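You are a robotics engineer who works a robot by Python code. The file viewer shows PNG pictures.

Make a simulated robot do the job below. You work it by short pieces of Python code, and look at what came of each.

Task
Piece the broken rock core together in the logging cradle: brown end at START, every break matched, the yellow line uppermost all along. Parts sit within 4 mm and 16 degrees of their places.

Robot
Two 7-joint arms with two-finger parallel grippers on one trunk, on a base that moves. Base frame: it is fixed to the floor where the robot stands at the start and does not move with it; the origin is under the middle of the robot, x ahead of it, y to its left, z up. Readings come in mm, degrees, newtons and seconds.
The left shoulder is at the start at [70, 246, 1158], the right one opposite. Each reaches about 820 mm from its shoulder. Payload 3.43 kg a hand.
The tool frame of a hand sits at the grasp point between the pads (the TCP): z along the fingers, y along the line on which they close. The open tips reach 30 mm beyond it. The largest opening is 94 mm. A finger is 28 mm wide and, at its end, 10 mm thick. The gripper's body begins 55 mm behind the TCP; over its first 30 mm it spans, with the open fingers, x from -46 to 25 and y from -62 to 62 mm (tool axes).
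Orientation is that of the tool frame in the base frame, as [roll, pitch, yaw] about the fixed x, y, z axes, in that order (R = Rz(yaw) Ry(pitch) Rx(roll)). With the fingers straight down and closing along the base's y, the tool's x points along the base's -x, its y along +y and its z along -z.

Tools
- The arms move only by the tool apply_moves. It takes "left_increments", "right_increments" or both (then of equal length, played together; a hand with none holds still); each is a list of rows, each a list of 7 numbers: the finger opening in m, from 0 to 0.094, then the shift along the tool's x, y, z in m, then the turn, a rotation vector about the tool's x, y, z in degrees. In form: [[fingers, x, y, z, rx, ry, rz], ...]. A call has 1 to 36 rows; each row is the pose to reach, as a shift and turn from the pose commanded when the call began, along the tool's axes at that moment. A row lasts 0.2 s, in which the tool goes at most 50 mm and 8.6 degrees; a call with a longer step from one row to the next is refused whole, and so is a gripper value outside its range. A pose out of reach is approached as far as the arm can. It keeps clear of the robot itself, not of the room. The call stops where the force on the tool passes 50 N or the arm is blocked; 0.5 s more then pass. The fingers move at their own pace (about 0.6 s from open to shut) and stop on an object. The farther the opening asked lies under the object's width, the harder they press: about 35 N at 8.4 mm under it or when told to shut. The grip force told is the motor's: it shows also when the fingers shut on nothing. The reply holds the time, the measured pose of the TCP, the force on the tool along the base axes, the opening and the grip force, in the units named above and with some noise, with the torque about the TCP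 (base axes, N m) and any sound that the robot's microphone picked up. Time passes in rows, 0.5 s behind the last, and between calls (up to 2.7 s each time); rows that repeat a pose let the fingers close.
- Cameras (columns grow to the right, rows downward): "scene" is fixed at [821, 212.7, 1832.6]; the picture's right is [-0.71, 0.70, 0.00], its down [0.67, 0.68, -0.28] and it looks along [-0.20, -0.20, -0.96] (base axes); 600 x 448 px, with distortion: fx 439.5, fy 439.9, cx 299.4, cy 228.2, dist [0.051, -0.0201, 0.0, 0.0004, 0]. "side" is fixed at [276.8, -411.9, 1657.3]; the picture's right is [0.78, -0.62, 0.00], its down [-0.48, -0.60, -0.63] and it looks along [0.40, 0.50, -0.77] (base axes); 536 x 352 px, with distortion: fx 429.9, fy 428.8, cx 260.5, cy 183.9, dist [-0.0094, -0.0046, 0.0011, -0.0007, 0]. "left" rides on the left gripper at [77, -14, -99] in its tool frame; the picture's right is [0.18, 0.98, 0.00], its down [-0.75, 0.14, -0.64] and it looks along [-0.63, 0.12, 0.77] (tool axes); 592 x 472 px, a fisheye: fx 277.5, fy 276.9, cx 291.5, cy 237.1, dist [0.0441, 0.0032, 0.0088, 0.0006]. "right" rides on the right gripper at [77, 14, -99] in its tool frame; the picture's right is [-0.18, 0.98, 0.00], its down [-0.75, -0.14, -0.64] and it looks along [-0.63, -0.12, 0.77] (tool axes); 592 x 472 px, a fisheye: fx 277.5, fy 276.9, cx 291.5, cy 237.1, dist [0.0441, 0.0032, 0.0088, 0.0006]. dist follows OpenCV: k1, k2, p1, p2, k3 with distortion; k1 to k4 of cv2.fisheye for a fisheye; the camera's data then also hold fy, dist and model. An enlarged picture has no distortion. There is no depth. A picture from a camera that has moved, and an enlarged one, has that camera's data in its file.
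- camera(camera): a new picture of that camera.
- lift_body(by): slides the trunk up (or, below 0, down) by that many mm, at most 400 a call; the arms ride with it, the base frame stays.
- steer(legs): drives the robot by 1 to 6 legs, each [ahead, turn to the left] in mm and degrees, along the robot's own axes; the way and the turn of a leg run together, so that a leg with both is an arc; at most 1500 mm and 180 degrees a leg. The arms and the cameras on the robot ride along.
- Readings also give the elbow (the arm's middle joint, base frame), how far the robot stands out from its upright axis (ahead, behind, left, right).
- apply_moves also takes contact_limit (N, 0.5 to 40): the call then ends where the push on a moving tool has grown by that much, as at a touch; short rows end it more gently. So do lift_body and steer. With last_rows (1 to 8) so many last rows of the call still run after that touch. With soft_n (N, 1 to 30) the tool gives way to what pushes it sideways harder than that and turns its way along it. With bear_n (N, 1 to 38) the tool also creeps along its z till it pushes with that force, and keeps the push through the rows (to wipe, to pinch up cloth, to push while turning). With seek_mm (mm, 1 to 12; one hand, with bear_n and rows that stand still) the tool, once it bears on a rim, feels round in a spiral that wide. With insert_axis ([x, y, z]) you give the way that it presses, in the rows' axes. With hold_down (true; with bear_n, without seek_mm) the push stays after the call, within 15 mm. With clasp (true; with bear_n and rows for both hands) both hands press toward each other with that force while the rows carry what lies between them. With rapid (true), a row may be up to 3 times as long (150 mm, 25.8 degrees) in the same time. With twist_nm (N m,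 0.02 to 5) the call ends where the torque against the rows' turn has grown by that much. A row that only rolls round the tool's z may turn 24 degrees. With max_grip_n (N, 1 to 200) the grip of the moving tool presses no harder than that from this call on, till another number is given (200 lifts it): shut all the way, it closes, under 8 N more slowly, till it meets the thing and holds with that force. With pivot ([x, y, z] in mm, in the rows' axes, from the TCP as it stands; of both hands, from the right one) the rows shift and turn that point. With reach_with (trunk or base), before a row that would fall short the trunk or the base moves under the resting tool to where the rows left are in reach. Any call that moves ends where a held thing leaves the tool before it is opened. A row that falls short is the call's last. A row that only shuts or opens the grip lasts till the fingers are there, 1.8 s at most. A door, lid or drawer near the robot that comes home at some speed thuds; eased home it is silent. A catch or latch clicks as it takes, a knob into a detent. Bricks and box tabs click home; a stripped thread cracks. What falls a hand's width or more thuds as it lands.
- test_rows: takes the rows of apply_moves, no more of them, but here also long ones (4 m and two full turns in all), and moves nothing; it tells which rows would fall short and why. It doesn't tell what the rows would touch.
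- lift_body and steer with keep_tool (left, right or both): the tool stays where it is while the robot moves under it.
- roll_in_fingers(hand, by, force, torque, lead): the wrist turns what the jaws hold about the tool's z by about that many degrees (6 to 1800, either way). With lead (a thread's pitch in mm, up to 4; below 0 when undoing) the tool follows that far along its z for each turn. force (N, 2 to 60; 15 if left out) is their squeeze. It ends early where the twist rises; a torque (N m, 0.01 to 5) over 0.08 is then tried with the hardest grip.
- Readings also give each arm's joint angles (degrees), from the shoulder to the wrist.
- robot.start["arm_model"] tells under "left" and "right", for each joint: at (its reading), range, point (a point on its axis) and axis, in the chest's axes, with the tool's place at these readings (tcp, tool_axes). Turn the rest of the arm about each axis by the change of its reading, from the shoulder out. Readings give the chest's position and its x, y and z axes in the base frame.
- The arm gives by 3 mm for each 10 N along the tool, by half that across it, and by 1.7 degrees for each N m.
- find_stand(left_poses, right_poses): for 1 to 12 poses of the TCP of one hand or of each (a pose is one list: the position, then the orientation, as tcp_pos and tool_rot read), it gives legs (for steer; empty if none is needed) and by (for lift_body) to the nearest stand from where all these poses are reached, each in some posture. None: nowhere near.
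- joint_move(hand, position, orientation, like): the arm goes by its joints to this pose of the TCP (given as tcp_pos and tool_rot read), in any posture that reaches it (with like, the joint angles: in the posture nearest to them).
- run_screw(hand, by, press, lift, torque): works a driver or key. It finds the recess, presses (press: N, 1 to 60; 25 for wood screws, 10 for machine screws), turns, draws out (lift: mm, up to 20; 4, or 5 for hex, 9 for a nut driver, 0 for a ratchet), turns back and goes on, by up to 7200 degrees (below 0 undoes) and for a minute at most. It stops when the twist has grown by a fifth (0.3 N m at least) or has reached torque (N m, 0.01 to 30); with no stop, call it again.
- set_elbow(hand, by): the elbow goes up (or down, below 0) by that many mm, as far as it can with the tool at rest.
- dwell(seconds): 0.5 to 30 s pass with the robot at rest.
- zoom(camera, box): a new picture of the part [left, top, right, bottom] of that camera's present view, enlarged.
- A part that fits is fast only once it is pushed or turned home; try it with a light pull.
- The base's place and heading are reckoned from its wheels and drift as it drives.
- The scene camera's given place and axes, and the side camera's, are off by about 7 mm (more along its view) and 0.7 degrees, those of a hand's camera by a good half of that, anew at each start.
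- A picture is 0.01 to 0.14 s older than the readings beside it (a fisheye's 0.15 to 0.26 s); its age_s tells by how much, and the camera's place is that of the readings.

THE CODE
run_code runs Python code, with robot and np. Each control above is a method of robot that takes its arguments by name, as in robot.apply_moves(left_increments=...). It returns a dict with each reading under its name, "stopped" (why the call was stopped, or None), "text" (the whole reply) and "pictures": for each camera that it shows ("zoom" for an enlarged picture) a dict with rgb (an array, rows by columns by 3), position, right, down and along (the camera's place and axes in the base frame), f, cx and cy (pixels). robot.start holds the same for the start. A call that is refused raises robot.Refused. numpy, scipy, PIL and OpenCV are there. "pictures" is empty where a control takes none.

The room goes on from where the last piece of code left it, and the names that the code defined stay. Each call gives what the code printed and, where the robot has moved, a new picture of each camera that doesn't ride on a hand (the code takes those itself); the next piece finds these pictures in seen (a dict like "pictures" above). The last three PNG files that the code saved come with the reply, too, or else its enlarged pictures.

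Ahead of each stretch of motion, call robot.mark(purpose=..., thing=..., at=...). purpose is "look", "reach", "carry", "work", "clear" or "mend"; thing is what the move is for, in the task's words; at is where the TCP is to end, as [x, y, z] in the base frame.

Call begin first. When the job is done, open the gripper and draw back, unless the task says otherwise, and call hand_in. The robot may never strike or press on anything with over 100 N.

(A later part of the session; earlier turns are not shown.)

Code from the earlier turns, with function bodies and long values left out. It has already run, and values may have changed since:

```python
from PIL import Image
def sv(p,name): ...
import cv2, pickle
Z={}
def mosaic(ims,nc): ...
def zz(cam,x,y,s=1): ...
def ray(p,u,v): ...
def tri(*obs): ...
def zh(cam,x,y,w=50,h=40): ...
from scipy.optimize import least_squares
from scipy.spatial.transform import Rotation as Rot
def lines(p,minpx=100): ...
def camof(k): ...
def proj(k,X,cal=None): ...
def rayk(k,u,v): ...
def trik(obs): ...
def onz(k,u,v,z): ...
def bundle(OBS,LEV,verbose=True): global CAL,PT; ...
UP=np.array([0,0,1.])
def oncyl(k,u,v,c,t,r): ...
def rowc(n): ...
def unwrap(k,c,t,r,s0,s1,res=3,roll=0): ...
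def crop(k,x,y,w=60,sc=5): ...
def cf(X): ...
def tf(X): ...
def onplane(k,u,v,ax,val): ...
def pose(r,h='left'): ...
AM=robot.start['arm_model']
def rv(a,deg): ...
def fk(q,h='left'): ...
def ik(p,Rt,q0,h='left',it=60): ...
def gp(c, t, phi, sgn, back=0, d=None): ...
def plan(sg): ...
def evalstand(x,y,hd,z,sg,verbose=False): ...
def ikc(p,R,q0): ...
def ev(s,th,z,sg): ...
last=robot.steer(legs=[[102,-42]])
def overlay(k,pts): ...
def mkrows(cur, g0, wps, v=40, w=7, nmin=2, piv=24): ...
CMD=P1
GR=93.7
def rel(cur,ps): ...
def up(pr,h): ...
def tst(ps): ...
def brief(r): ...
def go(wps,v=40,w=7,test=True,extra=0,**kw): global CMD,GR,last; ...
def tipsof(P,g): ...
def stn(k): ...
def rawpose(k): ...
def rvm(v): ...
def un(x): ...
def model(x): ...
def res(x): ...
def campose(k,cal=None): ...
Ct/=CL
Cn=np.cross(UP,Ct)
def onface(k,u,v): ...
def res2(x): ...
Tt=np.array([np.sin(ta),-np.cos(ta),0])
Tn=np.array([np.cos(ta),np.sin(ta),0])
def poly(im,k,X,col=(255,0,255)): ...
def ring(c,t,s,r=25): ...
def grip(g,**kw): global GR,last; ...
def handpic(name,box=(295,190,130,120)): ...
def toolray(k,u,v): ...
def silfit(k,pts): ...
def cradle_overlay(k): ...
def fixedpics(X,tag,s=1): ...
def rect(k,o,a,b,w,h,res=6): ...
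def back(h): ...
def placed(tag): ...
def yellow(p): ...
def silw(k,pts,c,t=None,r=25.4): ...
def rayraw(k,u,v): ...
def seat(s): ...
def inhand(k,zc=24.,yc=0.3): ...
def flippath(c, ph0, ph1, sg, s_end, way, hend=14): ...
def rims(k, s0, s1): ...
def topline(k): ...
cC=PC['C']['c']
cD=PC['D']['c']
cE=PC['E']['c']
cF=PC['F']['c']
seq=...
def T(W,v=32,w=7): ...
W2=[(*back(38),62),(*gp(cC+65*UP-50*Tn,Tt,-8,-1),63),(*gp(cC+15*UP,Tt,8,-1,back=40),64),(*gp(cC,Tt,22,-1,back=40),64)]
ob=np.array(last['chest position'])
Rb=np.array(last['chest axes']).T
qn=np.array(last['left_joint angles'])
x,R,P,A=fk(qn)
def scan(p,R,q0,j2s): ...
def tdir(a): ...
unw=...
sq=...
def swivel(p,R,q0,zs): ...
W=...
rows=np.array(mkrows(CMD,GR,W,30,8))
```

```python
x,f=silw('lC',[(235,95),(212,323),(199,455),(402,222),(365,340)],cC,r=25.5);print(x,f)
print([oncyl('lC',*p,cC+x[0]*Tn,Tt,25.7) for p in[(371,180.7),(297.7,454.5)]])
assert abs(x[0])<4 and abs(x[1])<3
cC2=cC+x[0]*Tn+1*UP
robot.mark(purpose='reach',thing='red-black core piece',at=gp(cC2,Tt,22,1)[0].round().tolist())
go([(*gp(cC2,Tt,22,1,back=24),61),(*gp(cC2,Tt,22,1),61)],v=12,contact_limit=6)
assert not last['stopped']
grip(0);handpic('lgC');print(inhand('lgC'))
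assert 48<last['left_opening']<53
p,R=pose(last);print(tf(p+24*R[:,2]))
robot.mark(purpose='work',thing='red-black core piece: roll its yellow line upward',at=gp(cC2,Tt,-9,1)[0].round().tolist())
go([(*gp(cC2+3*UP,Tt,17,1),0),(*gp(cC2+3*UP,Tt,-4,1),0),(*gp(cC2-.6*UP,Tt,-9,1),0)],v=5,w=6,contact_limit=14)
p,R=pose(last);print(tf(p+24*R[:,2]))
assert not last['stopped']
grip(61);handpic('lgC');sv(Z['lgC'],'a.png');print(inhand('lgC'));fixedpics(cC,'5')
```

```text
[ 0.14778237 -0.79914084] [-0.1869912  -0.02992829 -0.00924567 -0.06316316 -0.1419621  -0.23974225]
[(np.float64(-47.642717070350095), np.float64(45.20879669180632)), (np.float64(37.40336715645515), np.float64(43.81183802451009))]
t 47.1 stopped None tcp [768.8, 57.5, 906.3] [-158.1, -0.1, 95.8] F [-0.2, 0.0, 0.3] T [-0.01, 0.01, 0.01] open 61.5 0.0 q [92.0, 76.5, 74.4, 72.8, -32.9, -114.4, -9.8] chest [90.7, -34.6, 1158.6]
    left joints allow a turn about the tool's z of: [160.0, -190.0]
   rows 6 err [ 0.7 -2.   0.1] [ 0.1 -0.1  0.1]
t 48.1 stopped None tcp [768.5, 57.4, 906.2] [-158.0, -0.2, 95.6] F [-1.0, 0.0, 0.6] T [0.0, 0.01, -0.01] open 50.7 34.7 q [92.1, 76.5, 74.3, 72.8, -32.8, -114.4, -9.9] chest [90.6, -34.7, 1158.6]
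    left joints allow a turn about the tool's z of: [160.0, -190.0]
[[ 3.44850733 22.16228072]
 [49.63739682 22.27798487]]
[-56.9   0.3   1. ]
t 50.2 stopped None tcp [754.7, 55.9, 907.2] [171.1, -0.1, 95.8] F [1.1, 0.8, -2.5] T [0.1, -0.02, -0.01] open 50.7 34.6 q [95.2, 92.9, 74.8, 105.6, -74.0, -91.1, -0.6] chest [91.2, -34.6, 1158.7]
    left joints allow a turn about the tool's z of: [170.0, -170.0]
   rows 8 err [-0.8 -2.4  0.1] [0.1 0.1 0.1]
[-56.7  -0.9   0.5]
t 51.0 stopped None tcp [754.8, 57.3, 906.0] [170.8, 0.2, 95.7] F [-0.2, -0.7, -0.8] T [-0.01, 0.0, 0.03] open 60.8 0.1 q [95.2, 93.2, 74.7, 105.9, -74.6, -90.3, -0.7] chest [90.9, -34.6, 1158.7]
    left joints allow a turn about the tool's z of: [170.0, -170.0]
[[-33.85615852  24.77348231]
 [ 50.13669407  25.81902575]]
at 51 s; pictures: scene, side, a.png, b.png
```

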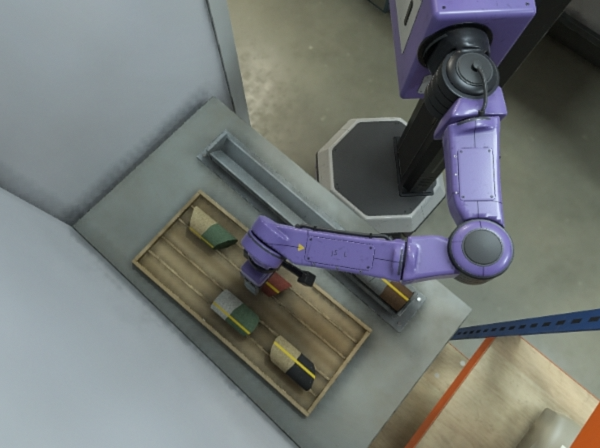

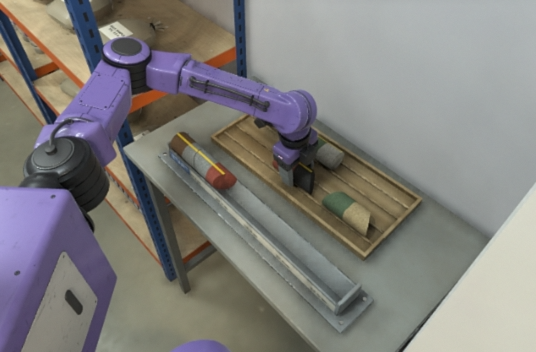

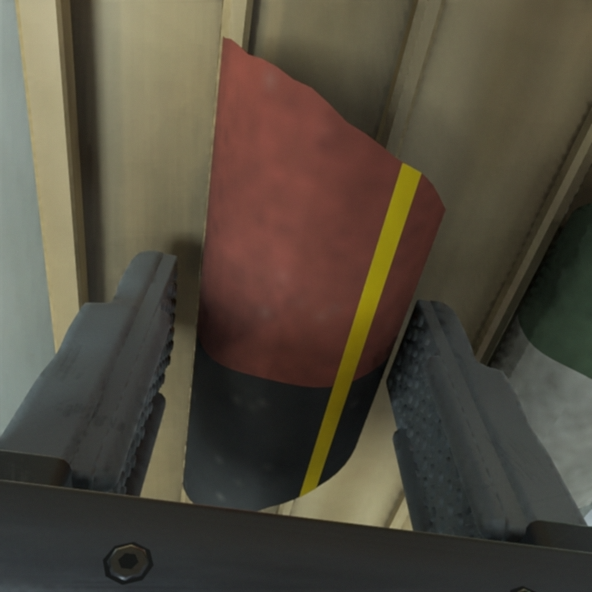

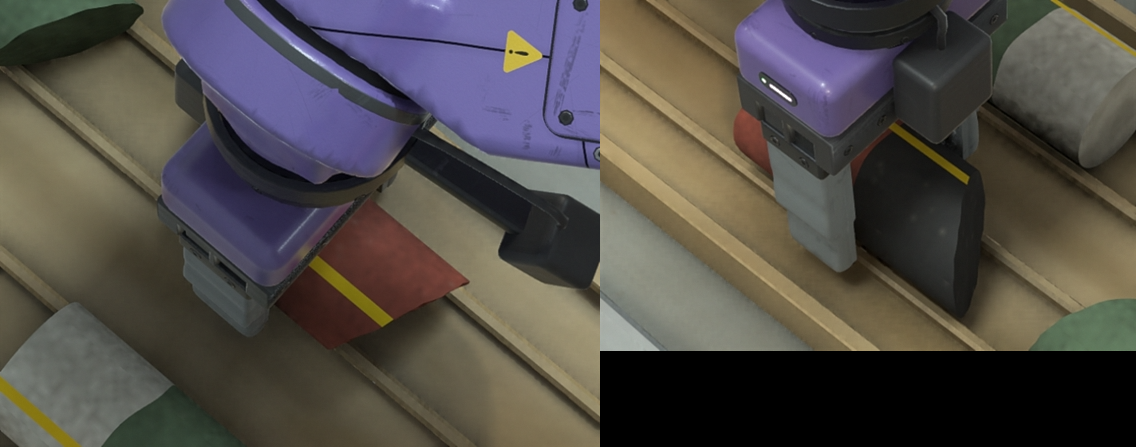

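```python
cC3=cC+.4*Tn+1*UP-1*Tt
robot.mark(purpose='reach',thing='red-black core piece',at=gp(cC3,Tt,14.5,1)[0].round().tolist())
go([(*gp(cC3,Tt,14.5,1),61)],w=7,contact_limit=6)
assert not last['stopped']
grip(0);handpic('lgC');ih=inhand('lgC');print(ih)
assert 48<last['left_opening']<53 and 44<ih[1,0]<53
phi=float(np.clip(-ih[:,1].mean(),-6,6));sC=179.4+ih[1,0]
robot.mark(purpose='carry',thing='red-black core piece',at=gp(seat(sC),Ct,phi,1)[0].round().tolist())
go([(*gp(cC+24*UP-3*Tn,Tt,13,1),0),(*gp(cC+55*UP-60*Tn,Tt,7,1),0),(*gp(seat(sC+10)+36*UP+12*Cn,Ct,phi+1,1),0),(*gp(seat(sC+7)+11*UP-1.5*Cn,Ct,phi,1),0)],v=28,w=6)
def hover(k,s):
    handpic(k,(295,170,150,140));print(inhand(k),last['left_elbow'])
    Image.fromarray(cv2.resize(cradle_overlay(k),None,fx=1.5,fy=1.5)).save('a.png');fixedpics(seat(s),'4')
    p,R=pose(last);print('reading',cf(p+R@[0,0,24]),'cmd',cf(CMD[0]+24*CMD[1][:,2]));topline(k);topline('sc4');topline('sd4')
hover('lpC',205)
```

```text
t 52.8 stopped None tcp [764.8, 59.7, 905.4] [-165.5, 0.3, 95.8] F [0.0, -1.0, 0.5] T [0.0, -0.04, 0.0] open 60.8 0.1 q [94.4, 81.7, 74.3, 82.1, -42.6, -107.4, -9.1] chest [90.9, -35.7, 1157.2]
    left joints allow a turn about the tool's z of: [160.0, -180.0]
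   rows 6 err [-0.5 -0.6 -1.8] [-0.3 -0.   0.1]
t 53.7 stopped None tcp [764.9, 59.7, 905.4] [-165.6, 0.2, 95.8] F [-0.4, 0.2, 0.3] T [0.03, 0.03, 0.01] open 50.7 35.5 q [94.5, 81.7, 74.2, 82.1, -42.7, -107.4, -9.0] chest [90.7, -35.7, 1157.3]
    left joints allow a turn about the tool's z of: [160.0, -180.0]
[[-36.3351882   -0.36311599]
 [ 48.44527161   0.10324712]]
t 56.3 stopped None tcp [601.5, 72.3, 936.9] [-179.8, 0.2, 93.6] F [0.3, 0.3, -4.1] T [-0.01, -0.01, -0.01] open 50.7 35.0 q [96.8, 112.4, 78.2, 135.0, -61.8, -106.5, 12.4] chest [90.7, -35.6, 1158.0]
    left joints allow a turn about the tool's z of: [190.0, -160.0]
   rows 10 err [ 0.7 -0.3  0.7] [-0.2  0.1 -0.1]
[[58.21249712 -2.81086007]
 [85.11025097 -2.78383667]] [432.6, 361.7, 1139.6]
reading [235.3  -0.9  47.8] cmd [234.8  -1.5  47.1]
lpC [[148.5, -0.2], [178.6, -0.2]]
lpC [[189.6, 1.3], [284.6, 0.9]]
sc4 [[187.3, -2.6], [219.5, -2.6]]
sc4 [[84.1, 0.9], [179.0, 1.1]]
sc4 [[75.9, -2.4], [82.5, -0.4]]
sd4 [[115.5, 1.0], [138.3, 1.0]]
sd4 [[217.0, 5.2], [266.6, 5.0]]
at 56 s; pictures: scene, side, a.png, b.png
```

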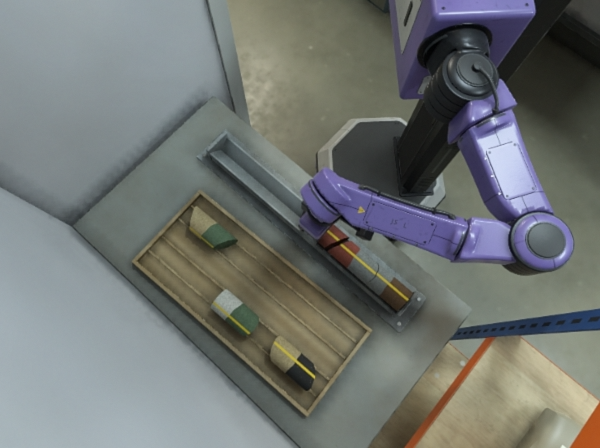

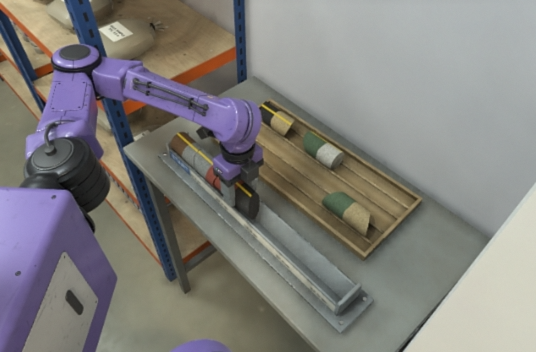

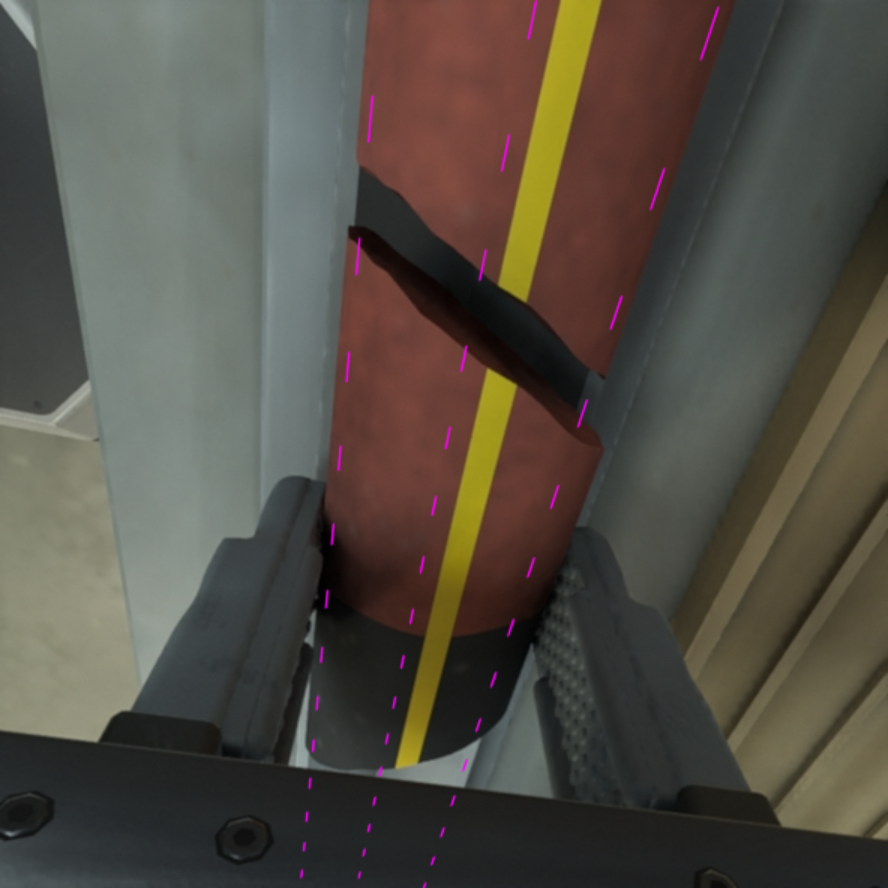

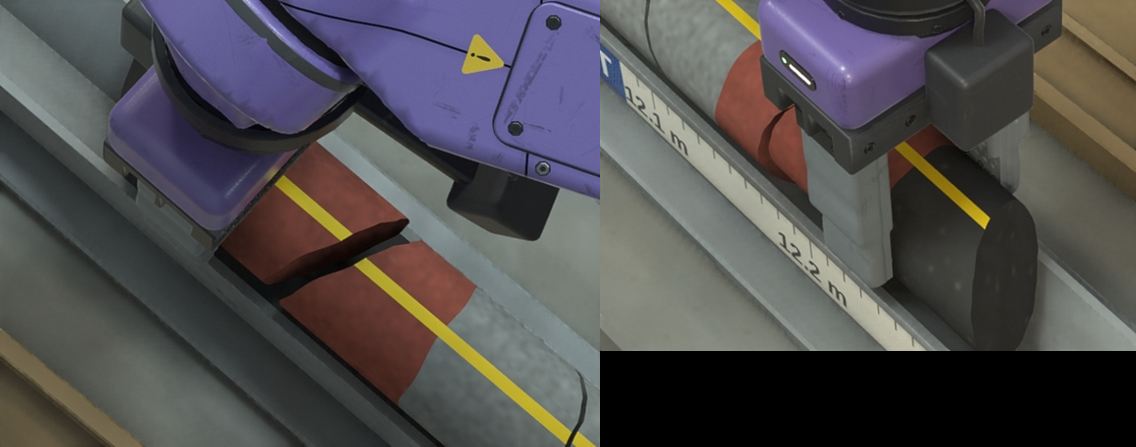

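```python
def inhand(k,zc=24.,yc=0.3):
    res=[]
    for L in lines(Z[k]):
        for u,v in L[:2]:
            o,d=toolray(k,u,v);O=np.array([o[1]-yc,o[2]-zc]);Dd=d[1:];a=Dd@Dd;b=O@Dd;disc=b*b-a*(O@O-25.7**2)
            if disc<0: continue
            X=o+(-b-np.sqrt(disc))/a*d;res.append((X[0],np.degrees(np.arctan2(X[1]-yc,zc-X[2]))))
    return np.array(sorted(res)).round(1)
sC=227.6
go([(*gp(seat(sC+.5)-1.7*Cn+3.5*UP,Ct,phi,1),0),(*gp(seat(sC)-1.7*Cn-2.5*UP,Ct,phi,1),0)],v=3.5,contact_limit=5,extra=1)
hover('lpC',205)
```

```text
t 58.2 stopped stopped in row 7 (left hand): the force on the tool changed by as much as was asked; the commanded pose now lies on the row's line, as far along as the tool got tcp [601.3, 79.2, 927.4] [-179.8, 0.1, 93.6] F [0.4, 0.3, -3.9] T [0.0, 0.02, 0.0] open 50.7 35.0 q [96.6, 113.7, 76.5, 134.9, -64.0, -104.7, 10.3] chest [90.9, -35.6, 1158.0]
    left joints allow a turn about the tool's z of: [190.0, -160.0]
    stopped in row 7 (left hand): the force on the tool changed by as much as was asked; the commanded pose now lies on the row's line, as far along as the tool got
   rows 8 err [ 1.1 -0.7  4.7] [-0.1  0.1 -0.1]
[[-35.8  -0.5]
 [ 48.5   0.1]
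 [ 49.5   2.1]
 [ 85.5   2.3]] [425.0, 364.9, 1137.5]
reading [228.4  -0.6  38.3] cmd [228.4  -0.6  38.3]
lpC [[142.5, 1.2], [179.2, 1.0]]
lpC [[180.3, 0.1], [266.5, -0.2]]
sc4 [[179.5, 0.2], [210.5, 0.2]]
sc4 [[84.1, 0.9], [179.0, 1.1]]
sc4 [[75.9, -2.4], [82.5, -0.4]]
sd4 [[115.6, 0.9], [131.4, 1.1]]
sd4 [[216.8, 0.5], [265.7, 0.4]]
at 58 s; pictures: scene, side, a.png, b.png
```

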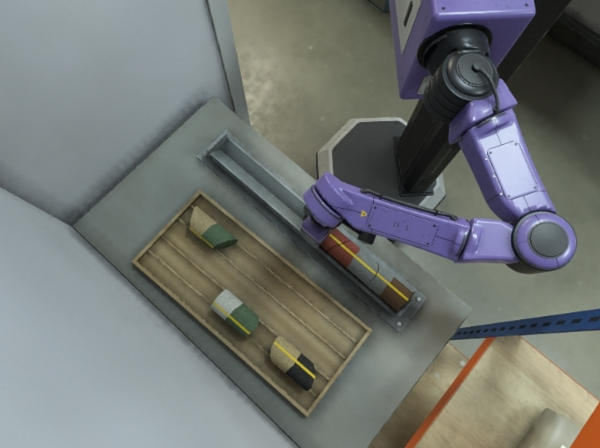

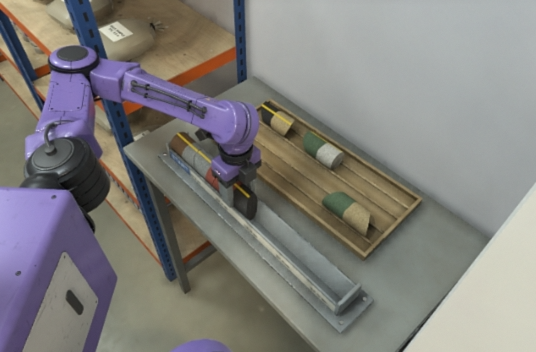

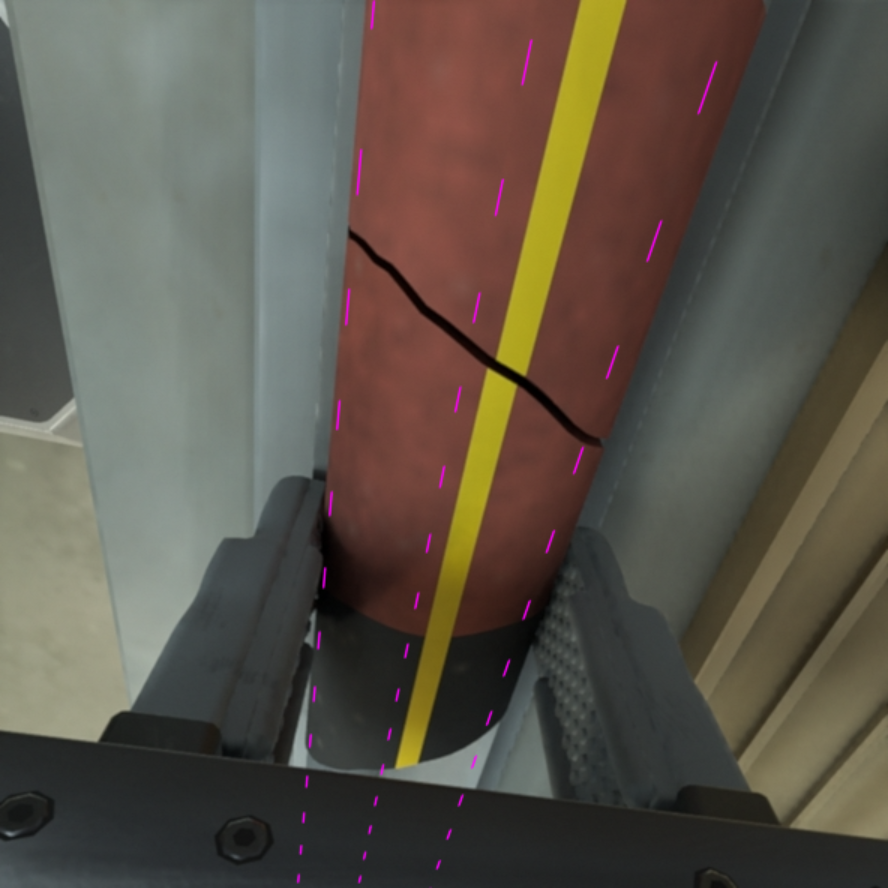

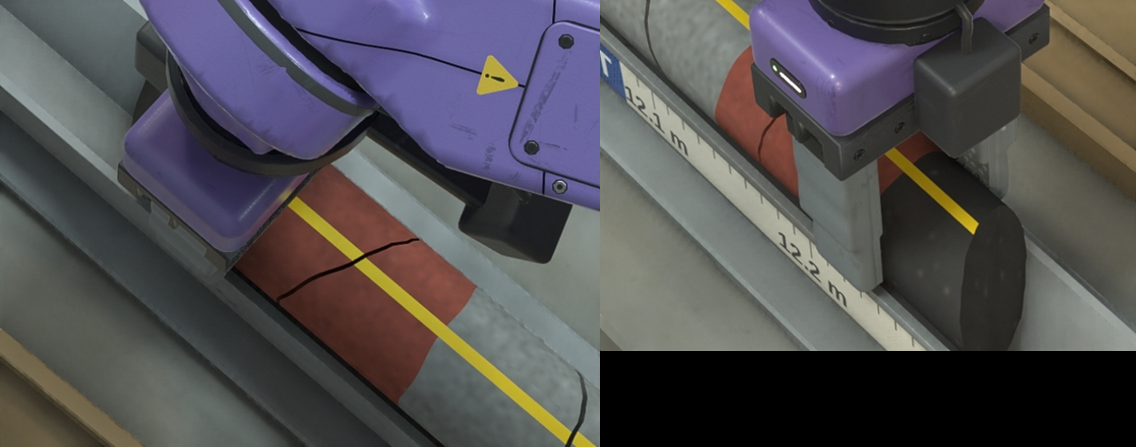

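```python
robot.mark(purpose='work',thing='red-black core piece: slide the break shut',at=(CMD[0]-1.6*Ct).round().tolist())
go([(CMD[0]-1.6*Ct-.3*UP,CMD[1],0)],v=3,contact_limit=15)
robot.mark(purpose='clear',thing='red-black core piece',at=CMD[0].round().tolist())
grip(63)
robot.mark(purpose='reach',thing='black-tan core piece',at=gp(cD,Tt,-15,1)[0].round().tolist())
go([(*back(38),63),(*gp(seat(195)+62*UP+65*Cn,Ct,-4,1),64),(*gp(cD+62*UP-35*Tn+12*Tt,Tt,-14,1),64),(*gp(cD,Tt,-15,1,back=40),64)],v=36)
handpic('lD',(295,170,130,120));sv(Z['lD'],'a.png');print(lines(Z['lD']),last['left_elbow'])
fixedpics(seat(180),'4',1.3);topline('sc4');topline('sd4')
```

```text
t 58.9 stopped None tcp [601.1, 78.7, 927.0] [-179.8, 0.2, 93.6] F [-0.3, -0.4, -3.4] T [-0.05, 0.0, 0.02] open 50.7 34.6 q [96.6, 114.0, 76.5, 135.0, -64.1, -104.6, 10.1] chest [90.7, -35.7, 1158.0]
    left joints allow a turn about the tool's z of: [190.0, -160.0]
   rows 2 err [-0.1 -2.1 -0.1] [-0.1 -0.   0. ]
t 59.5 stopped None tcp [600.3, 80.9, 926.2] [-179.9, 0.3, 93.7] F [-0.4, 0.1, 0.7] T [-0.03, 0.03, 0.01] open 62.8 0.0 q [96.6, 114.2, 76.4, 135.1, -64.2, -104.5, 9.9] chest [90.5, -35.4, 1157.4]
    left joints allow a turn about the tool's z of: [190.0, -160.0]
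t 62.4 stopped None tcp [819.6, 223.8, 945.1] [164.9, 0.1, 95.7] F [0.1, -0.3, 0.2] T [-0.03, 0.02, 0.0] open 62.8 0.1 q [105.5, 106.8, 74.5, 91.6, -75.6, -91.8, -28.5] chest [90.9, -35.3, 1157.3]
    left joints allow a turn about the tool's z of: [140.0, -200.0]
   rows 12 err [-2.5 -1.4  0.3] [-0.1 -0.1 -0. ]
[(array([269.5, 479.4]), array([343.6, 147.6]), np.float64(16.5))] [460.2, 350.1, 1133.8]
sc4 [[83.7, 1.2], [264.8, 0.1]]
sc4 [[47.5, -0.8], [82.5, -0.7]]
sd4 [[46.4, -0.9], [82.2, -0.4]]
sd4 [[82.7, 1.4], [264.9, 0.2]]
at 62 s; pictures: scene, side, a.png, b.png
```

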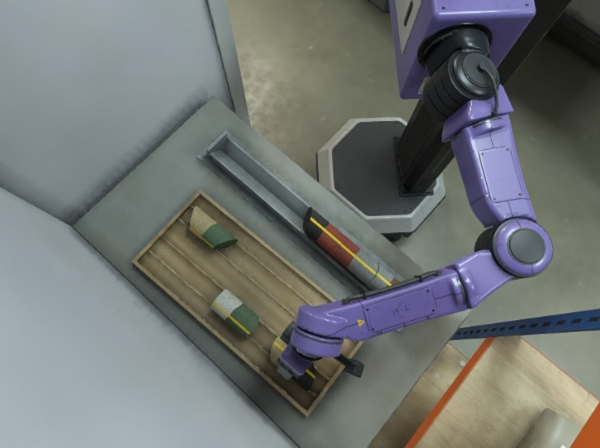

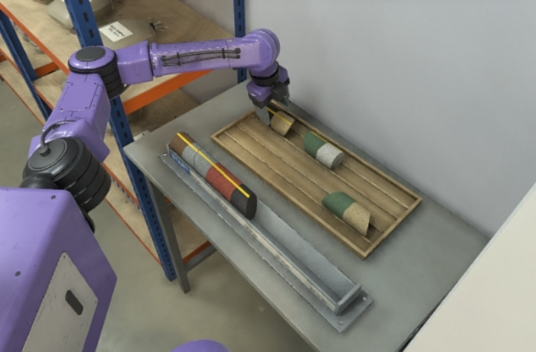

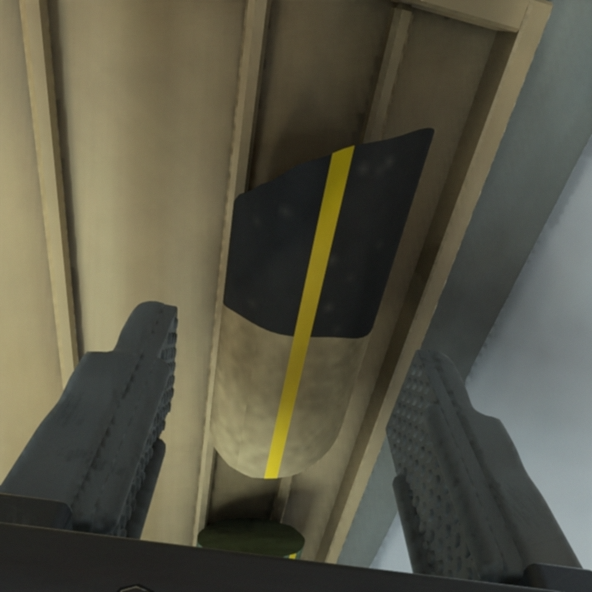

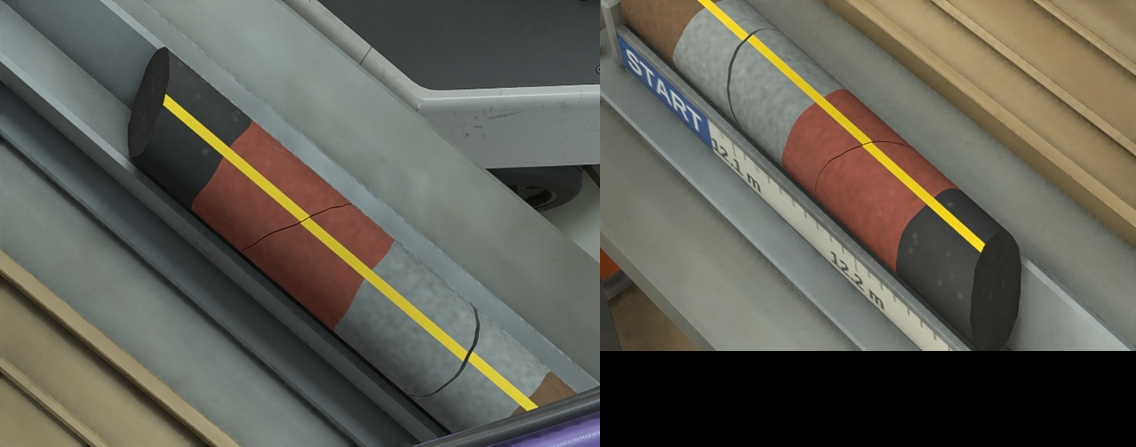

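```python
x,f=silw('lD',[(233,205),(223,305),(434,132),(372,333)],cD,r=25.5);print(x,f)
print([oncyl('lD',*p,cD+x[0]*Tn,Tt,25.7) for p in[(343.6,147.6),(269.5,479.4)]])
assert abs(x[0])<4 and abs(x[1])<3
cD2=cD+(x[0]+.5)*Tn+.7*UP
robot.mark(purpose='reach',thing='black-tan core piece',at=gp(cD2,Tt,-15,1)[0].round().tolist())
go([(*gp(cD2,Tt,-15,1,back=24),64),(*gp(cD2,Tt,-15,1),64)],v=12,contact_limit=6)
assert not last['stopped']
grip(0);handpic('lgD');ih=inhand('lgD');print(ih)
assert 48<last['left_opening']<53 and 45<ih[-1,0]<58
phi=float(np.clip(-ih[-1,1],-6,6));sD=265.1+ih[-1,0]
robot.mark(purpose='carry',thing='black-tan core piece',at=gp(seat(sD),Ct,phi,1)[0].round().tolist())
go([(*gp(cD+26*UP-8*Tn,Tt,-14,1),0),(*gp(cD+62*UP-90*Tn+60*Tt,Tt,-8,1),0),(*gp(seat(sD+8)+52*UP+32*Cn,Ct,phi-1,1),0),(*gp(seat(sD+10)+30*UP+2*Cn,Ct,phi,1),0),(*gp(seat(sD+6)+11*UP-1.3*Cn,Ct,phi,1),0)],v=34,w=6)
hover('lpD',295)
```

```text
[ 1.08072294 -2.17380365] [-0.13883524 -0.41701162 -0.56161987 -0.06487191 -0.6521411 ]
[(np.float64(-52.630610650553024), np.float64(-17.604623052408332)), (np.float64(51.25448042153315), np.float64(-17.73621446082991))]
t 64.6 stopped None tcp [832.0, 226.6, 906.0] [164.8, 0.1, 95.7] F [0.1, 0.1, 0.6] T [0.01, 0.05, 0.0] open 62.8 0.0 q [104.3, 103.7, 68.6, 87.0, -77.9, -82.4, -32.5] chest [90.9, -35.4, 1157.3]
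    left joints allow a turn about the tool's z of: [140.0, -200.0]
   rows 6 err [-2.   0.2 -0.8] [-0.1 -0.2 -0. ]
t 66.0 stopped None tcp [832.2, 226.8, 905.7] [165.0, 0.1, 95.7] F [-1.5, -0.9, -0.4] T [-0.01, 0.04, 0.01] open 50.6 35.0 q [104.3, 103.6, 68.6, 86.8, -77.7, -82.5, -32.5] chest [91.0, -35.3, 1157.3]
    left joints allow a turn about the tool's z of: [140.0, -200.0]
[[-41.4  -0.2]
 [ 52.5  -0.2]]
t 69.7 stopped None tcp [607.1, -16.6, 937.0] [-179.9, -0.1, 93.8] F [-0.1, 0.3, -4.2] T [0.02, -0.01, 0.03] open 50.6 35.0 q [98.1, 92.7, 76.3, 129.7, -61.3, -103.9, 25.6] chest [91.3, -35.1, 1158.0]
    left joints allow a turn about the tool's z of: [190.0, -140.0]
   rows 15 err [ 0.4 -0.7  0.8] [ 0.1 -0.1  0.1]
[[-41.7  -0.4]
 [ 52.4  -0.1]
 [ 60.1  -0.7]
 [ 85.3  -0.1]] [513.8, 307.9, 1151.9]
reading [324.3  -0.9  47.9] cmd [323.6  -1.3  47.1]
lpD [[237.2, 0.9], [265.6, 0.7]]
lpD [[274.2, 1.0], [380.0, 1.1]]
sc4 [[272.2, -4.0], [314.5, -4.0]]
sc4 [[165.2, 0.6], [264.6, 0.2]]
sd4 [[207.7, 0.3], [239.5, 0.1]]
sd4 [[313.9, 3.8], [372.3, 4.1]]
at 70 s; pictures: scene, side, a.png, b.png
```

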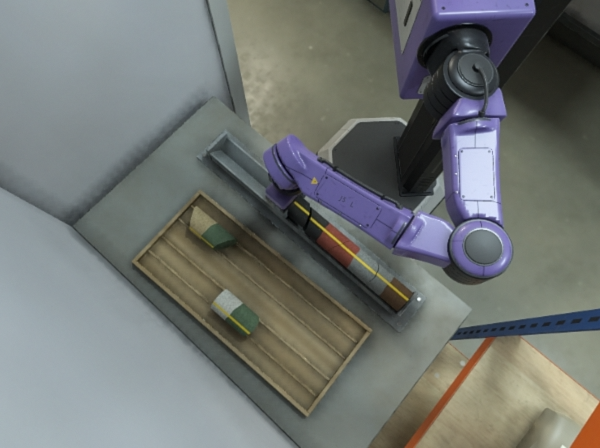

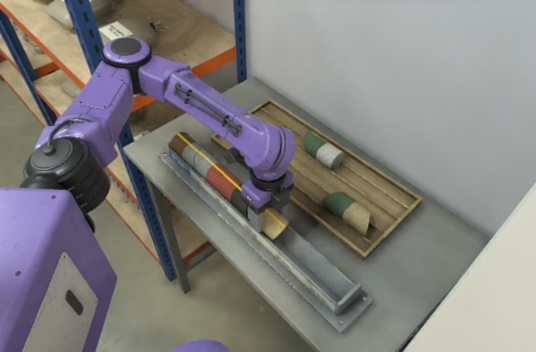

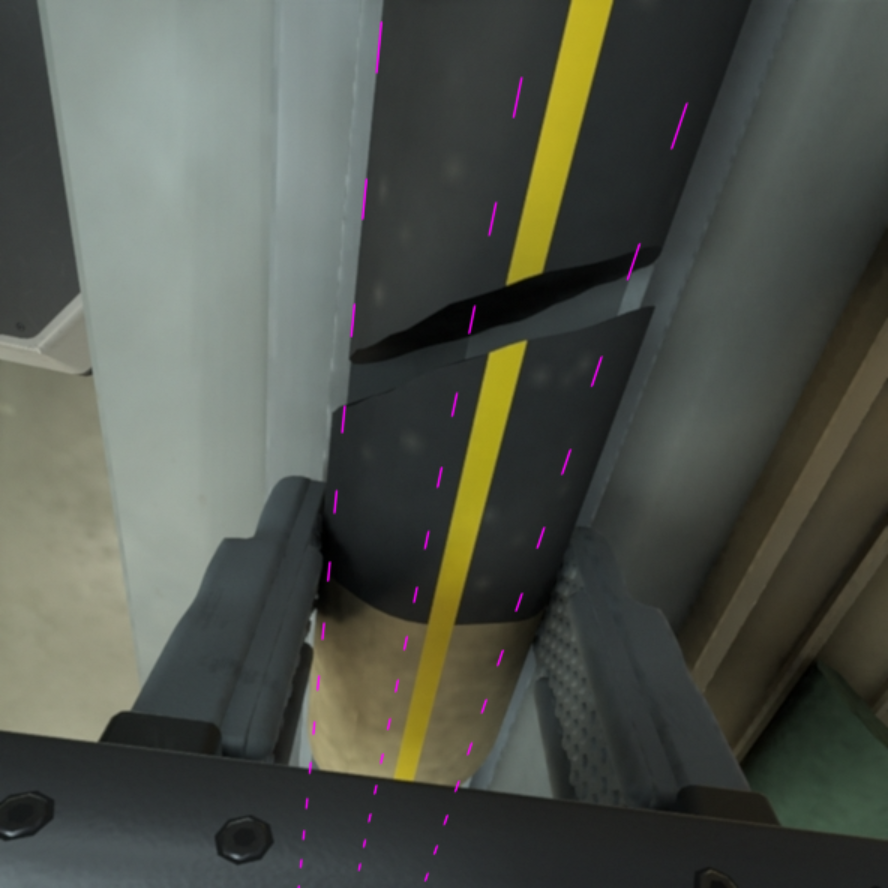

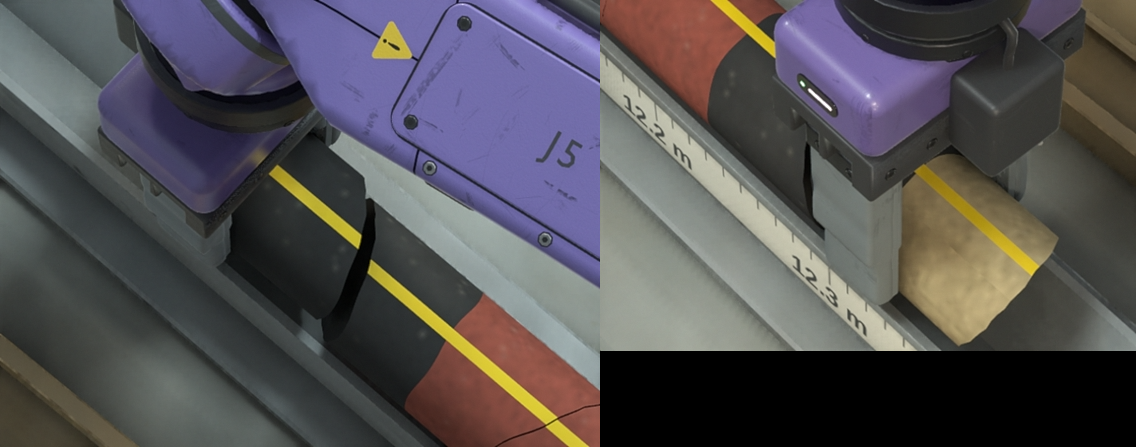

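```python
sD=317.6
go([(*gp(seat(sD+.3)-.7*Cn+3.5*UP,Ct,phi,1),0),(*gp(seat(sD)-.7*Cn-2*UP,Ct,phi,1),0)],v=3.5,contact_limit=5,extra=1)
hover('lpD',295)
```

```text
t 71.8 stopped stopped in row 8 (left hand): the force on the tool changed by as much as was asked; the commanded pose now lies on the row's line, as far along as the tool got tcp [607.8, -9.4, 926.4] [-179.8, -0.1, 93.8] F [-0.7, -1.3, -3.8] T [0.0, -0.04, 0.02] open 50.6 34.7 q [97.5, 93.7, 75.1, 129.6, -63.3, -102.1, 23.8] chest [91.3, -35.1, 1157.9]
    left joints allow a turn about the tool's z of: [190.0, -140.0]
    stopped in row 8 (left hand): the force on the tool changed by as much as was asked; the commanded pose now lies on the row's line, as far along as the tool got
   rows 8 err [0.9 0.5 3.2] [0.1 0.  0.1]
[[-41.8  -1. ]
 [ 85.4   0.7]] [510.3, 307.7, 1150.9]
reading [3.171e+02 2.000e-01 3.730e+01] cmd [3.171e+02 2.000e-01 3.730e+01]
lpD [[231.6, 0.8], [360.1, 0.4]]
sc4 [[165.2, 0.7], [305.2, 0.0]]
sd4 [[207.7, 0.3], [235.1, 0.1]]
sd4 [[313.0, 0.3], [371.2, 0.6]]
at 72 s; pictures: scene, side, a.png, b.png
```

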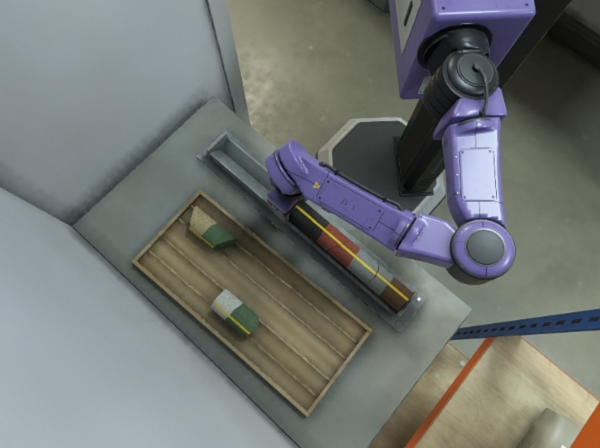

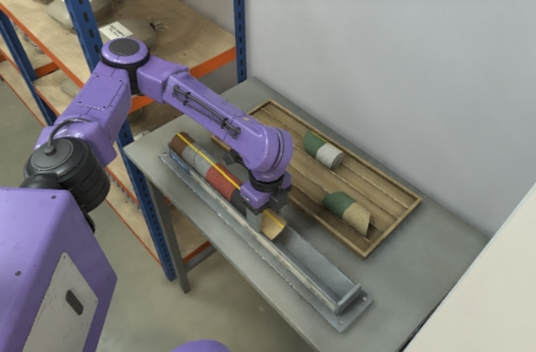

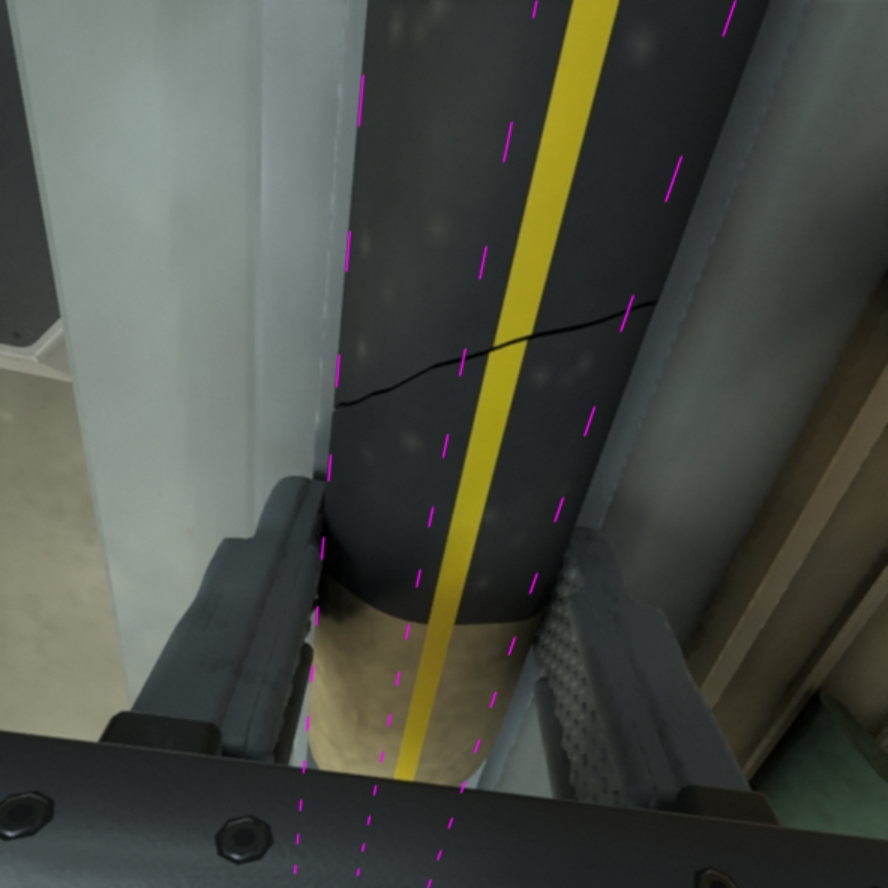

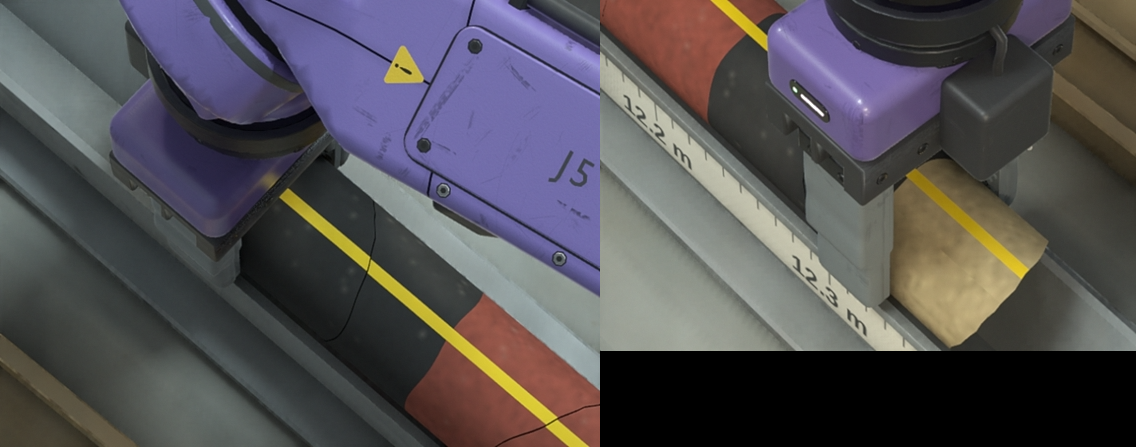

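```python
robot.mark(purpose='clear',thing='black-tan core piece',at=CMD[0].round().tolist())
grip(63)
robot.mark(purpose='reach',thing='tan-green core piece',at=gp(cE,Tt,22,1)[0].round().tolist())
go([(*back(38),63),(*gp(seat(355)+60*UP+65*Cn,Ct,8,1),63),(*gp(cE+62*UP+5*Tn-10*Tt,Tt,20,1),63),(*gp(cE,Tt,22,1,back=40),63)],v=34)
handpic('lEE',(295,170,130,120));sv(Z['lEE'],'a.png');print(lines(Z['lEE']),last['left_elbow'])
fixedpics(seat(320),'4',1.3);topline('sc4');topline('sd4')
sq=[gp(cE,Tt,22,1),gp(cE,Tt,-23,1),gp(cE,Tt,16,1),up(gp(cE,Tt,12,1),60)]
tst(sq+[gp(cE+70*UP-50*Tn,tdir(60),5,1),gp(cE+75*UP-110*Tn,tdir(120),0,1),up(gp(seat(425),Ct,0,-1),55),gp(seat(410),Ct,0,-1),up(gp(seat(410),Ct,0,-1),45),gp(cF,Tt,5,-1,back=50),gp(cF,Tt,8,-1),gp(cF,Tt,-22,-1),gp(cF,Tt,0,-1,back=60),up(gp(seat(490),Ct,0,-1),45),gp(seat(500),Ct,0,-1)])
```

```text
t 72.6 stopped None tcp [607.0, -11.3, 925.8] [-179.9, -0.1, 93.8] F [0.6, 0.4, -1.1] T [-0.01, 0.01, 0.01] open 62.8 0.1 q [97.4, 93.6, 75.0, 129.6, -63.4, -102.0, 23.9] chest [91.0, -35.1, 1158.0]
    left joints allow a turn about the tool's z of: [190.0, -140.0]
t 75.7 stopped None tcp [798.1, -100.2, 942.5] [-158.4, 0.1, 95.7] F [-0.2, 0.4, 0.1] T [0.02, 0.01, 0.0] open 62.8 0.1 q [91.0, 48.8, 79.5, 48.7, -25.6, -121.0, -1.3] chest [91.0, -35.2, 1157.9]
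    left joints allow a turn about the tool's z of: [200.0, -190.0]
   rows 10 err [-0.9 -1.4  0.2] [-0.1 -0.4 -0. ]
[(array([320.3, 444.4]), array([380.8, 236.9]), np.float64(10.0))] [599.5, 104.9, 1155.2]
sc4 [[341.0, -0.1], [370.0, 0.0]]
sc4 [[152.0, 1.0], [215.8, 0.2]]
sd4 [[205.7, 0.3], [371.0, -0.0]]
left hand would fall short: row 13 (row 13: joint 3, 7 at its end (1 is at the shoulder); short by 2.0 mm and 11.0 degrees; another posture of the arm reaches the last pose; with reach_with the robot looks for a place from which the rows are in reach)
at 76 s; pictures: scene, side, a.png, b.png
```

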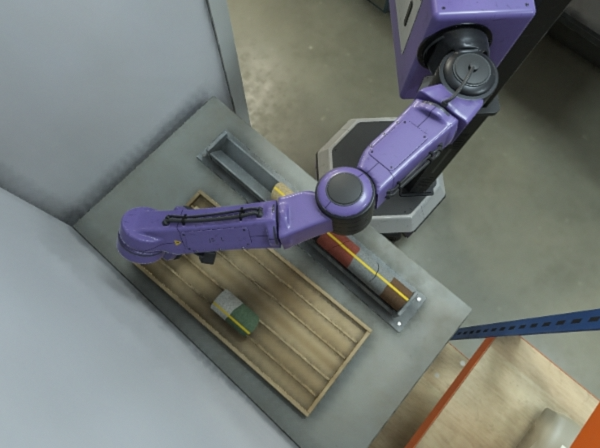

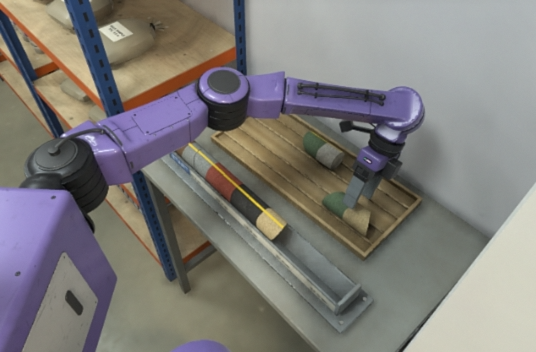

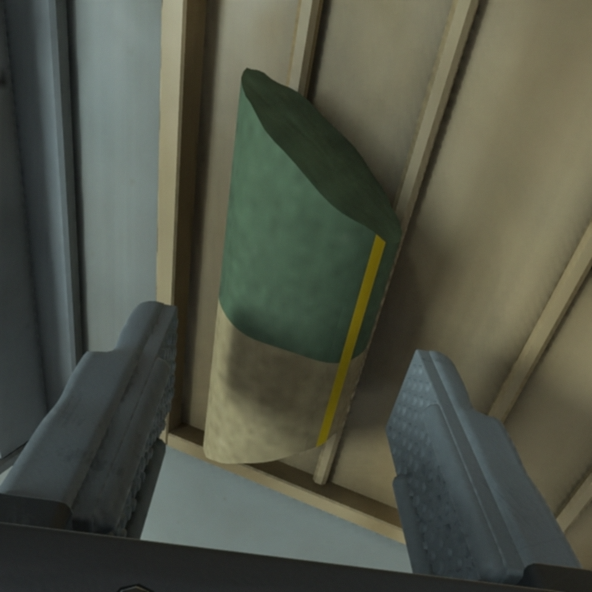

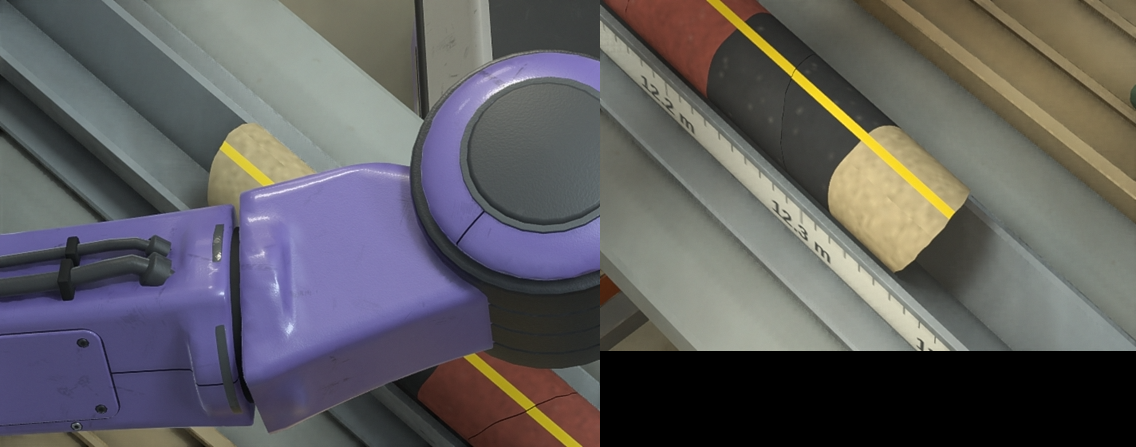

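```python
x,f=silw('lEE',[(241,90),(218,298),(204,445),(401,238),(365,352)],cE,r=25.5);print(x,f)
print([oncyl('lEE',*p,cE+x[0]*Tn,Tt,25.7) for p in[(380.8,236.9),(320.3,444.4)]])
assert abs(x[0])<4 and abs(x[1])<3
cE2=cE+x[0]*Tn+1*UP-1*Tt
robot.mark(purpose='reach',thing='tan-green core piece',at=gp(cE2,Tt,22,1)[0].round().tolist())
go([(*gp(cE2,Tt,22,1,back=24),63),(*gp(cE2,Tt,22,1),63)],v=12,contact_limit=6)
assert not last['stopped']
grip(0);handpic('lgE');print(inhand('lgE'))
assert 48<last['left_opening']<53
p,R=pose(last);print(tf(p+24*R[:,2]))
robot.mark(purpose='work',thing='tan-green core piece: roll its yellow line upward',at=gp(cE2,Tt,-23,1)[0].round().tolist())
go([(*gp(cE2+3*UP,Tt,16,1),0),(*gp(cE2+3*UP,Tt,-17,1),0),(*gp(cE2-.8*UP,Tt,-23,1),0)],v=5,w=6,contact_limit=14)
p,R=pose(last);print(tf(p+24*R[:,2]))
assert not last['stopped']
grip(61);handpic('lgE');sv(Z['lgE'],'a.png');print(inhand('lgE'));fixedpics(cE,'5')
```

```text
[ 0.90488253 -0.96423561] [-0.30442625  0.18125144 -0.15265898 -0.12564864 -0.12597767 -0.28927068]
[(np.float64(-34.43653750882565), np.float64(59.59086601551036)), (np.float64(35.22499795230183), np.float64(59.42602752388754))]
t 77.8 stopped None tcp [784.9, -100.5, 905.4] [-158.4, 0.1, 95.7] F [-0.3, -0.6, -0.3] T [0.0, -0.01, 0.0] open 62.8 0.0 q [88.1, 50.7, 78.3, 53.7, -29.2, -113.5, -3.8] chest [91.0, -35.1, 1157.9]
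    left joints allow a turn about the tool's z of: [180.0, -210.0]
   rows 6 err [ 0.  -1.3 -0.8] [-0.1 -0.4 -0. ]
t 79.2 stopped None tcp [784.9, -100.7, 905.2] [-158.2, 0.0, 95.7] F [-0.7, 0.1, 0.4] T [-0.04, 0.0, 0.01] open 50.8 34.5 q [88.1, 50.6, 78.2, 53.5, -29.1, -113.6, -3.8] chest [91.2, -35.2, 1157.9]
    left joints allow a turn about the tool's z of: [180.0, -210.0]
[[-33.9  36.2]
 [ -9.1  36.5]
 [ 10.   36.5]
 [ 35.4  36.9]]
[102.2   0.9  -0. ]
t 82.0 stopped None tcp [765.8, -101.9, 905.6] [156.9, -0.1, 95.8] F [0.6, -0.1, -5.8] T [-0.01, 0.05, 0.04] open 50.8 34.7 q [94.3, 67.4, 72.6, 101.2, -88.9, -88.4, 23.5] chest [91.6, -35.3, 1158.2]
    left joints allow a turn about the tool's z of: [190.0, -140.0]
   rows 10 err [-0.8 -0.8  0.4] [ 0.1 -0.1  0.1]
[1.014e+02 1.000e-01 6.000e-01]
t 83.6 stopped None tcp [765.9, -102.6, 903.7] [156.8, -0.1, 95.8] F [-0.3, 0.3, -0.4] T [-0.02, -0.04, 0.0] open 60.8 0.1 q [94.2, 67.2, 72.5, 101.0, -89.1, -88.1, 23.5] chest [90.9, -35.2, 1158.2]
    left joints allow a turn about the tool's z of: [190.0, -140.0]
[[-33.7  38.9]
 [ 35.8  39.7]]
at 84 s; pictures: scene, side, a.png, b.png
```

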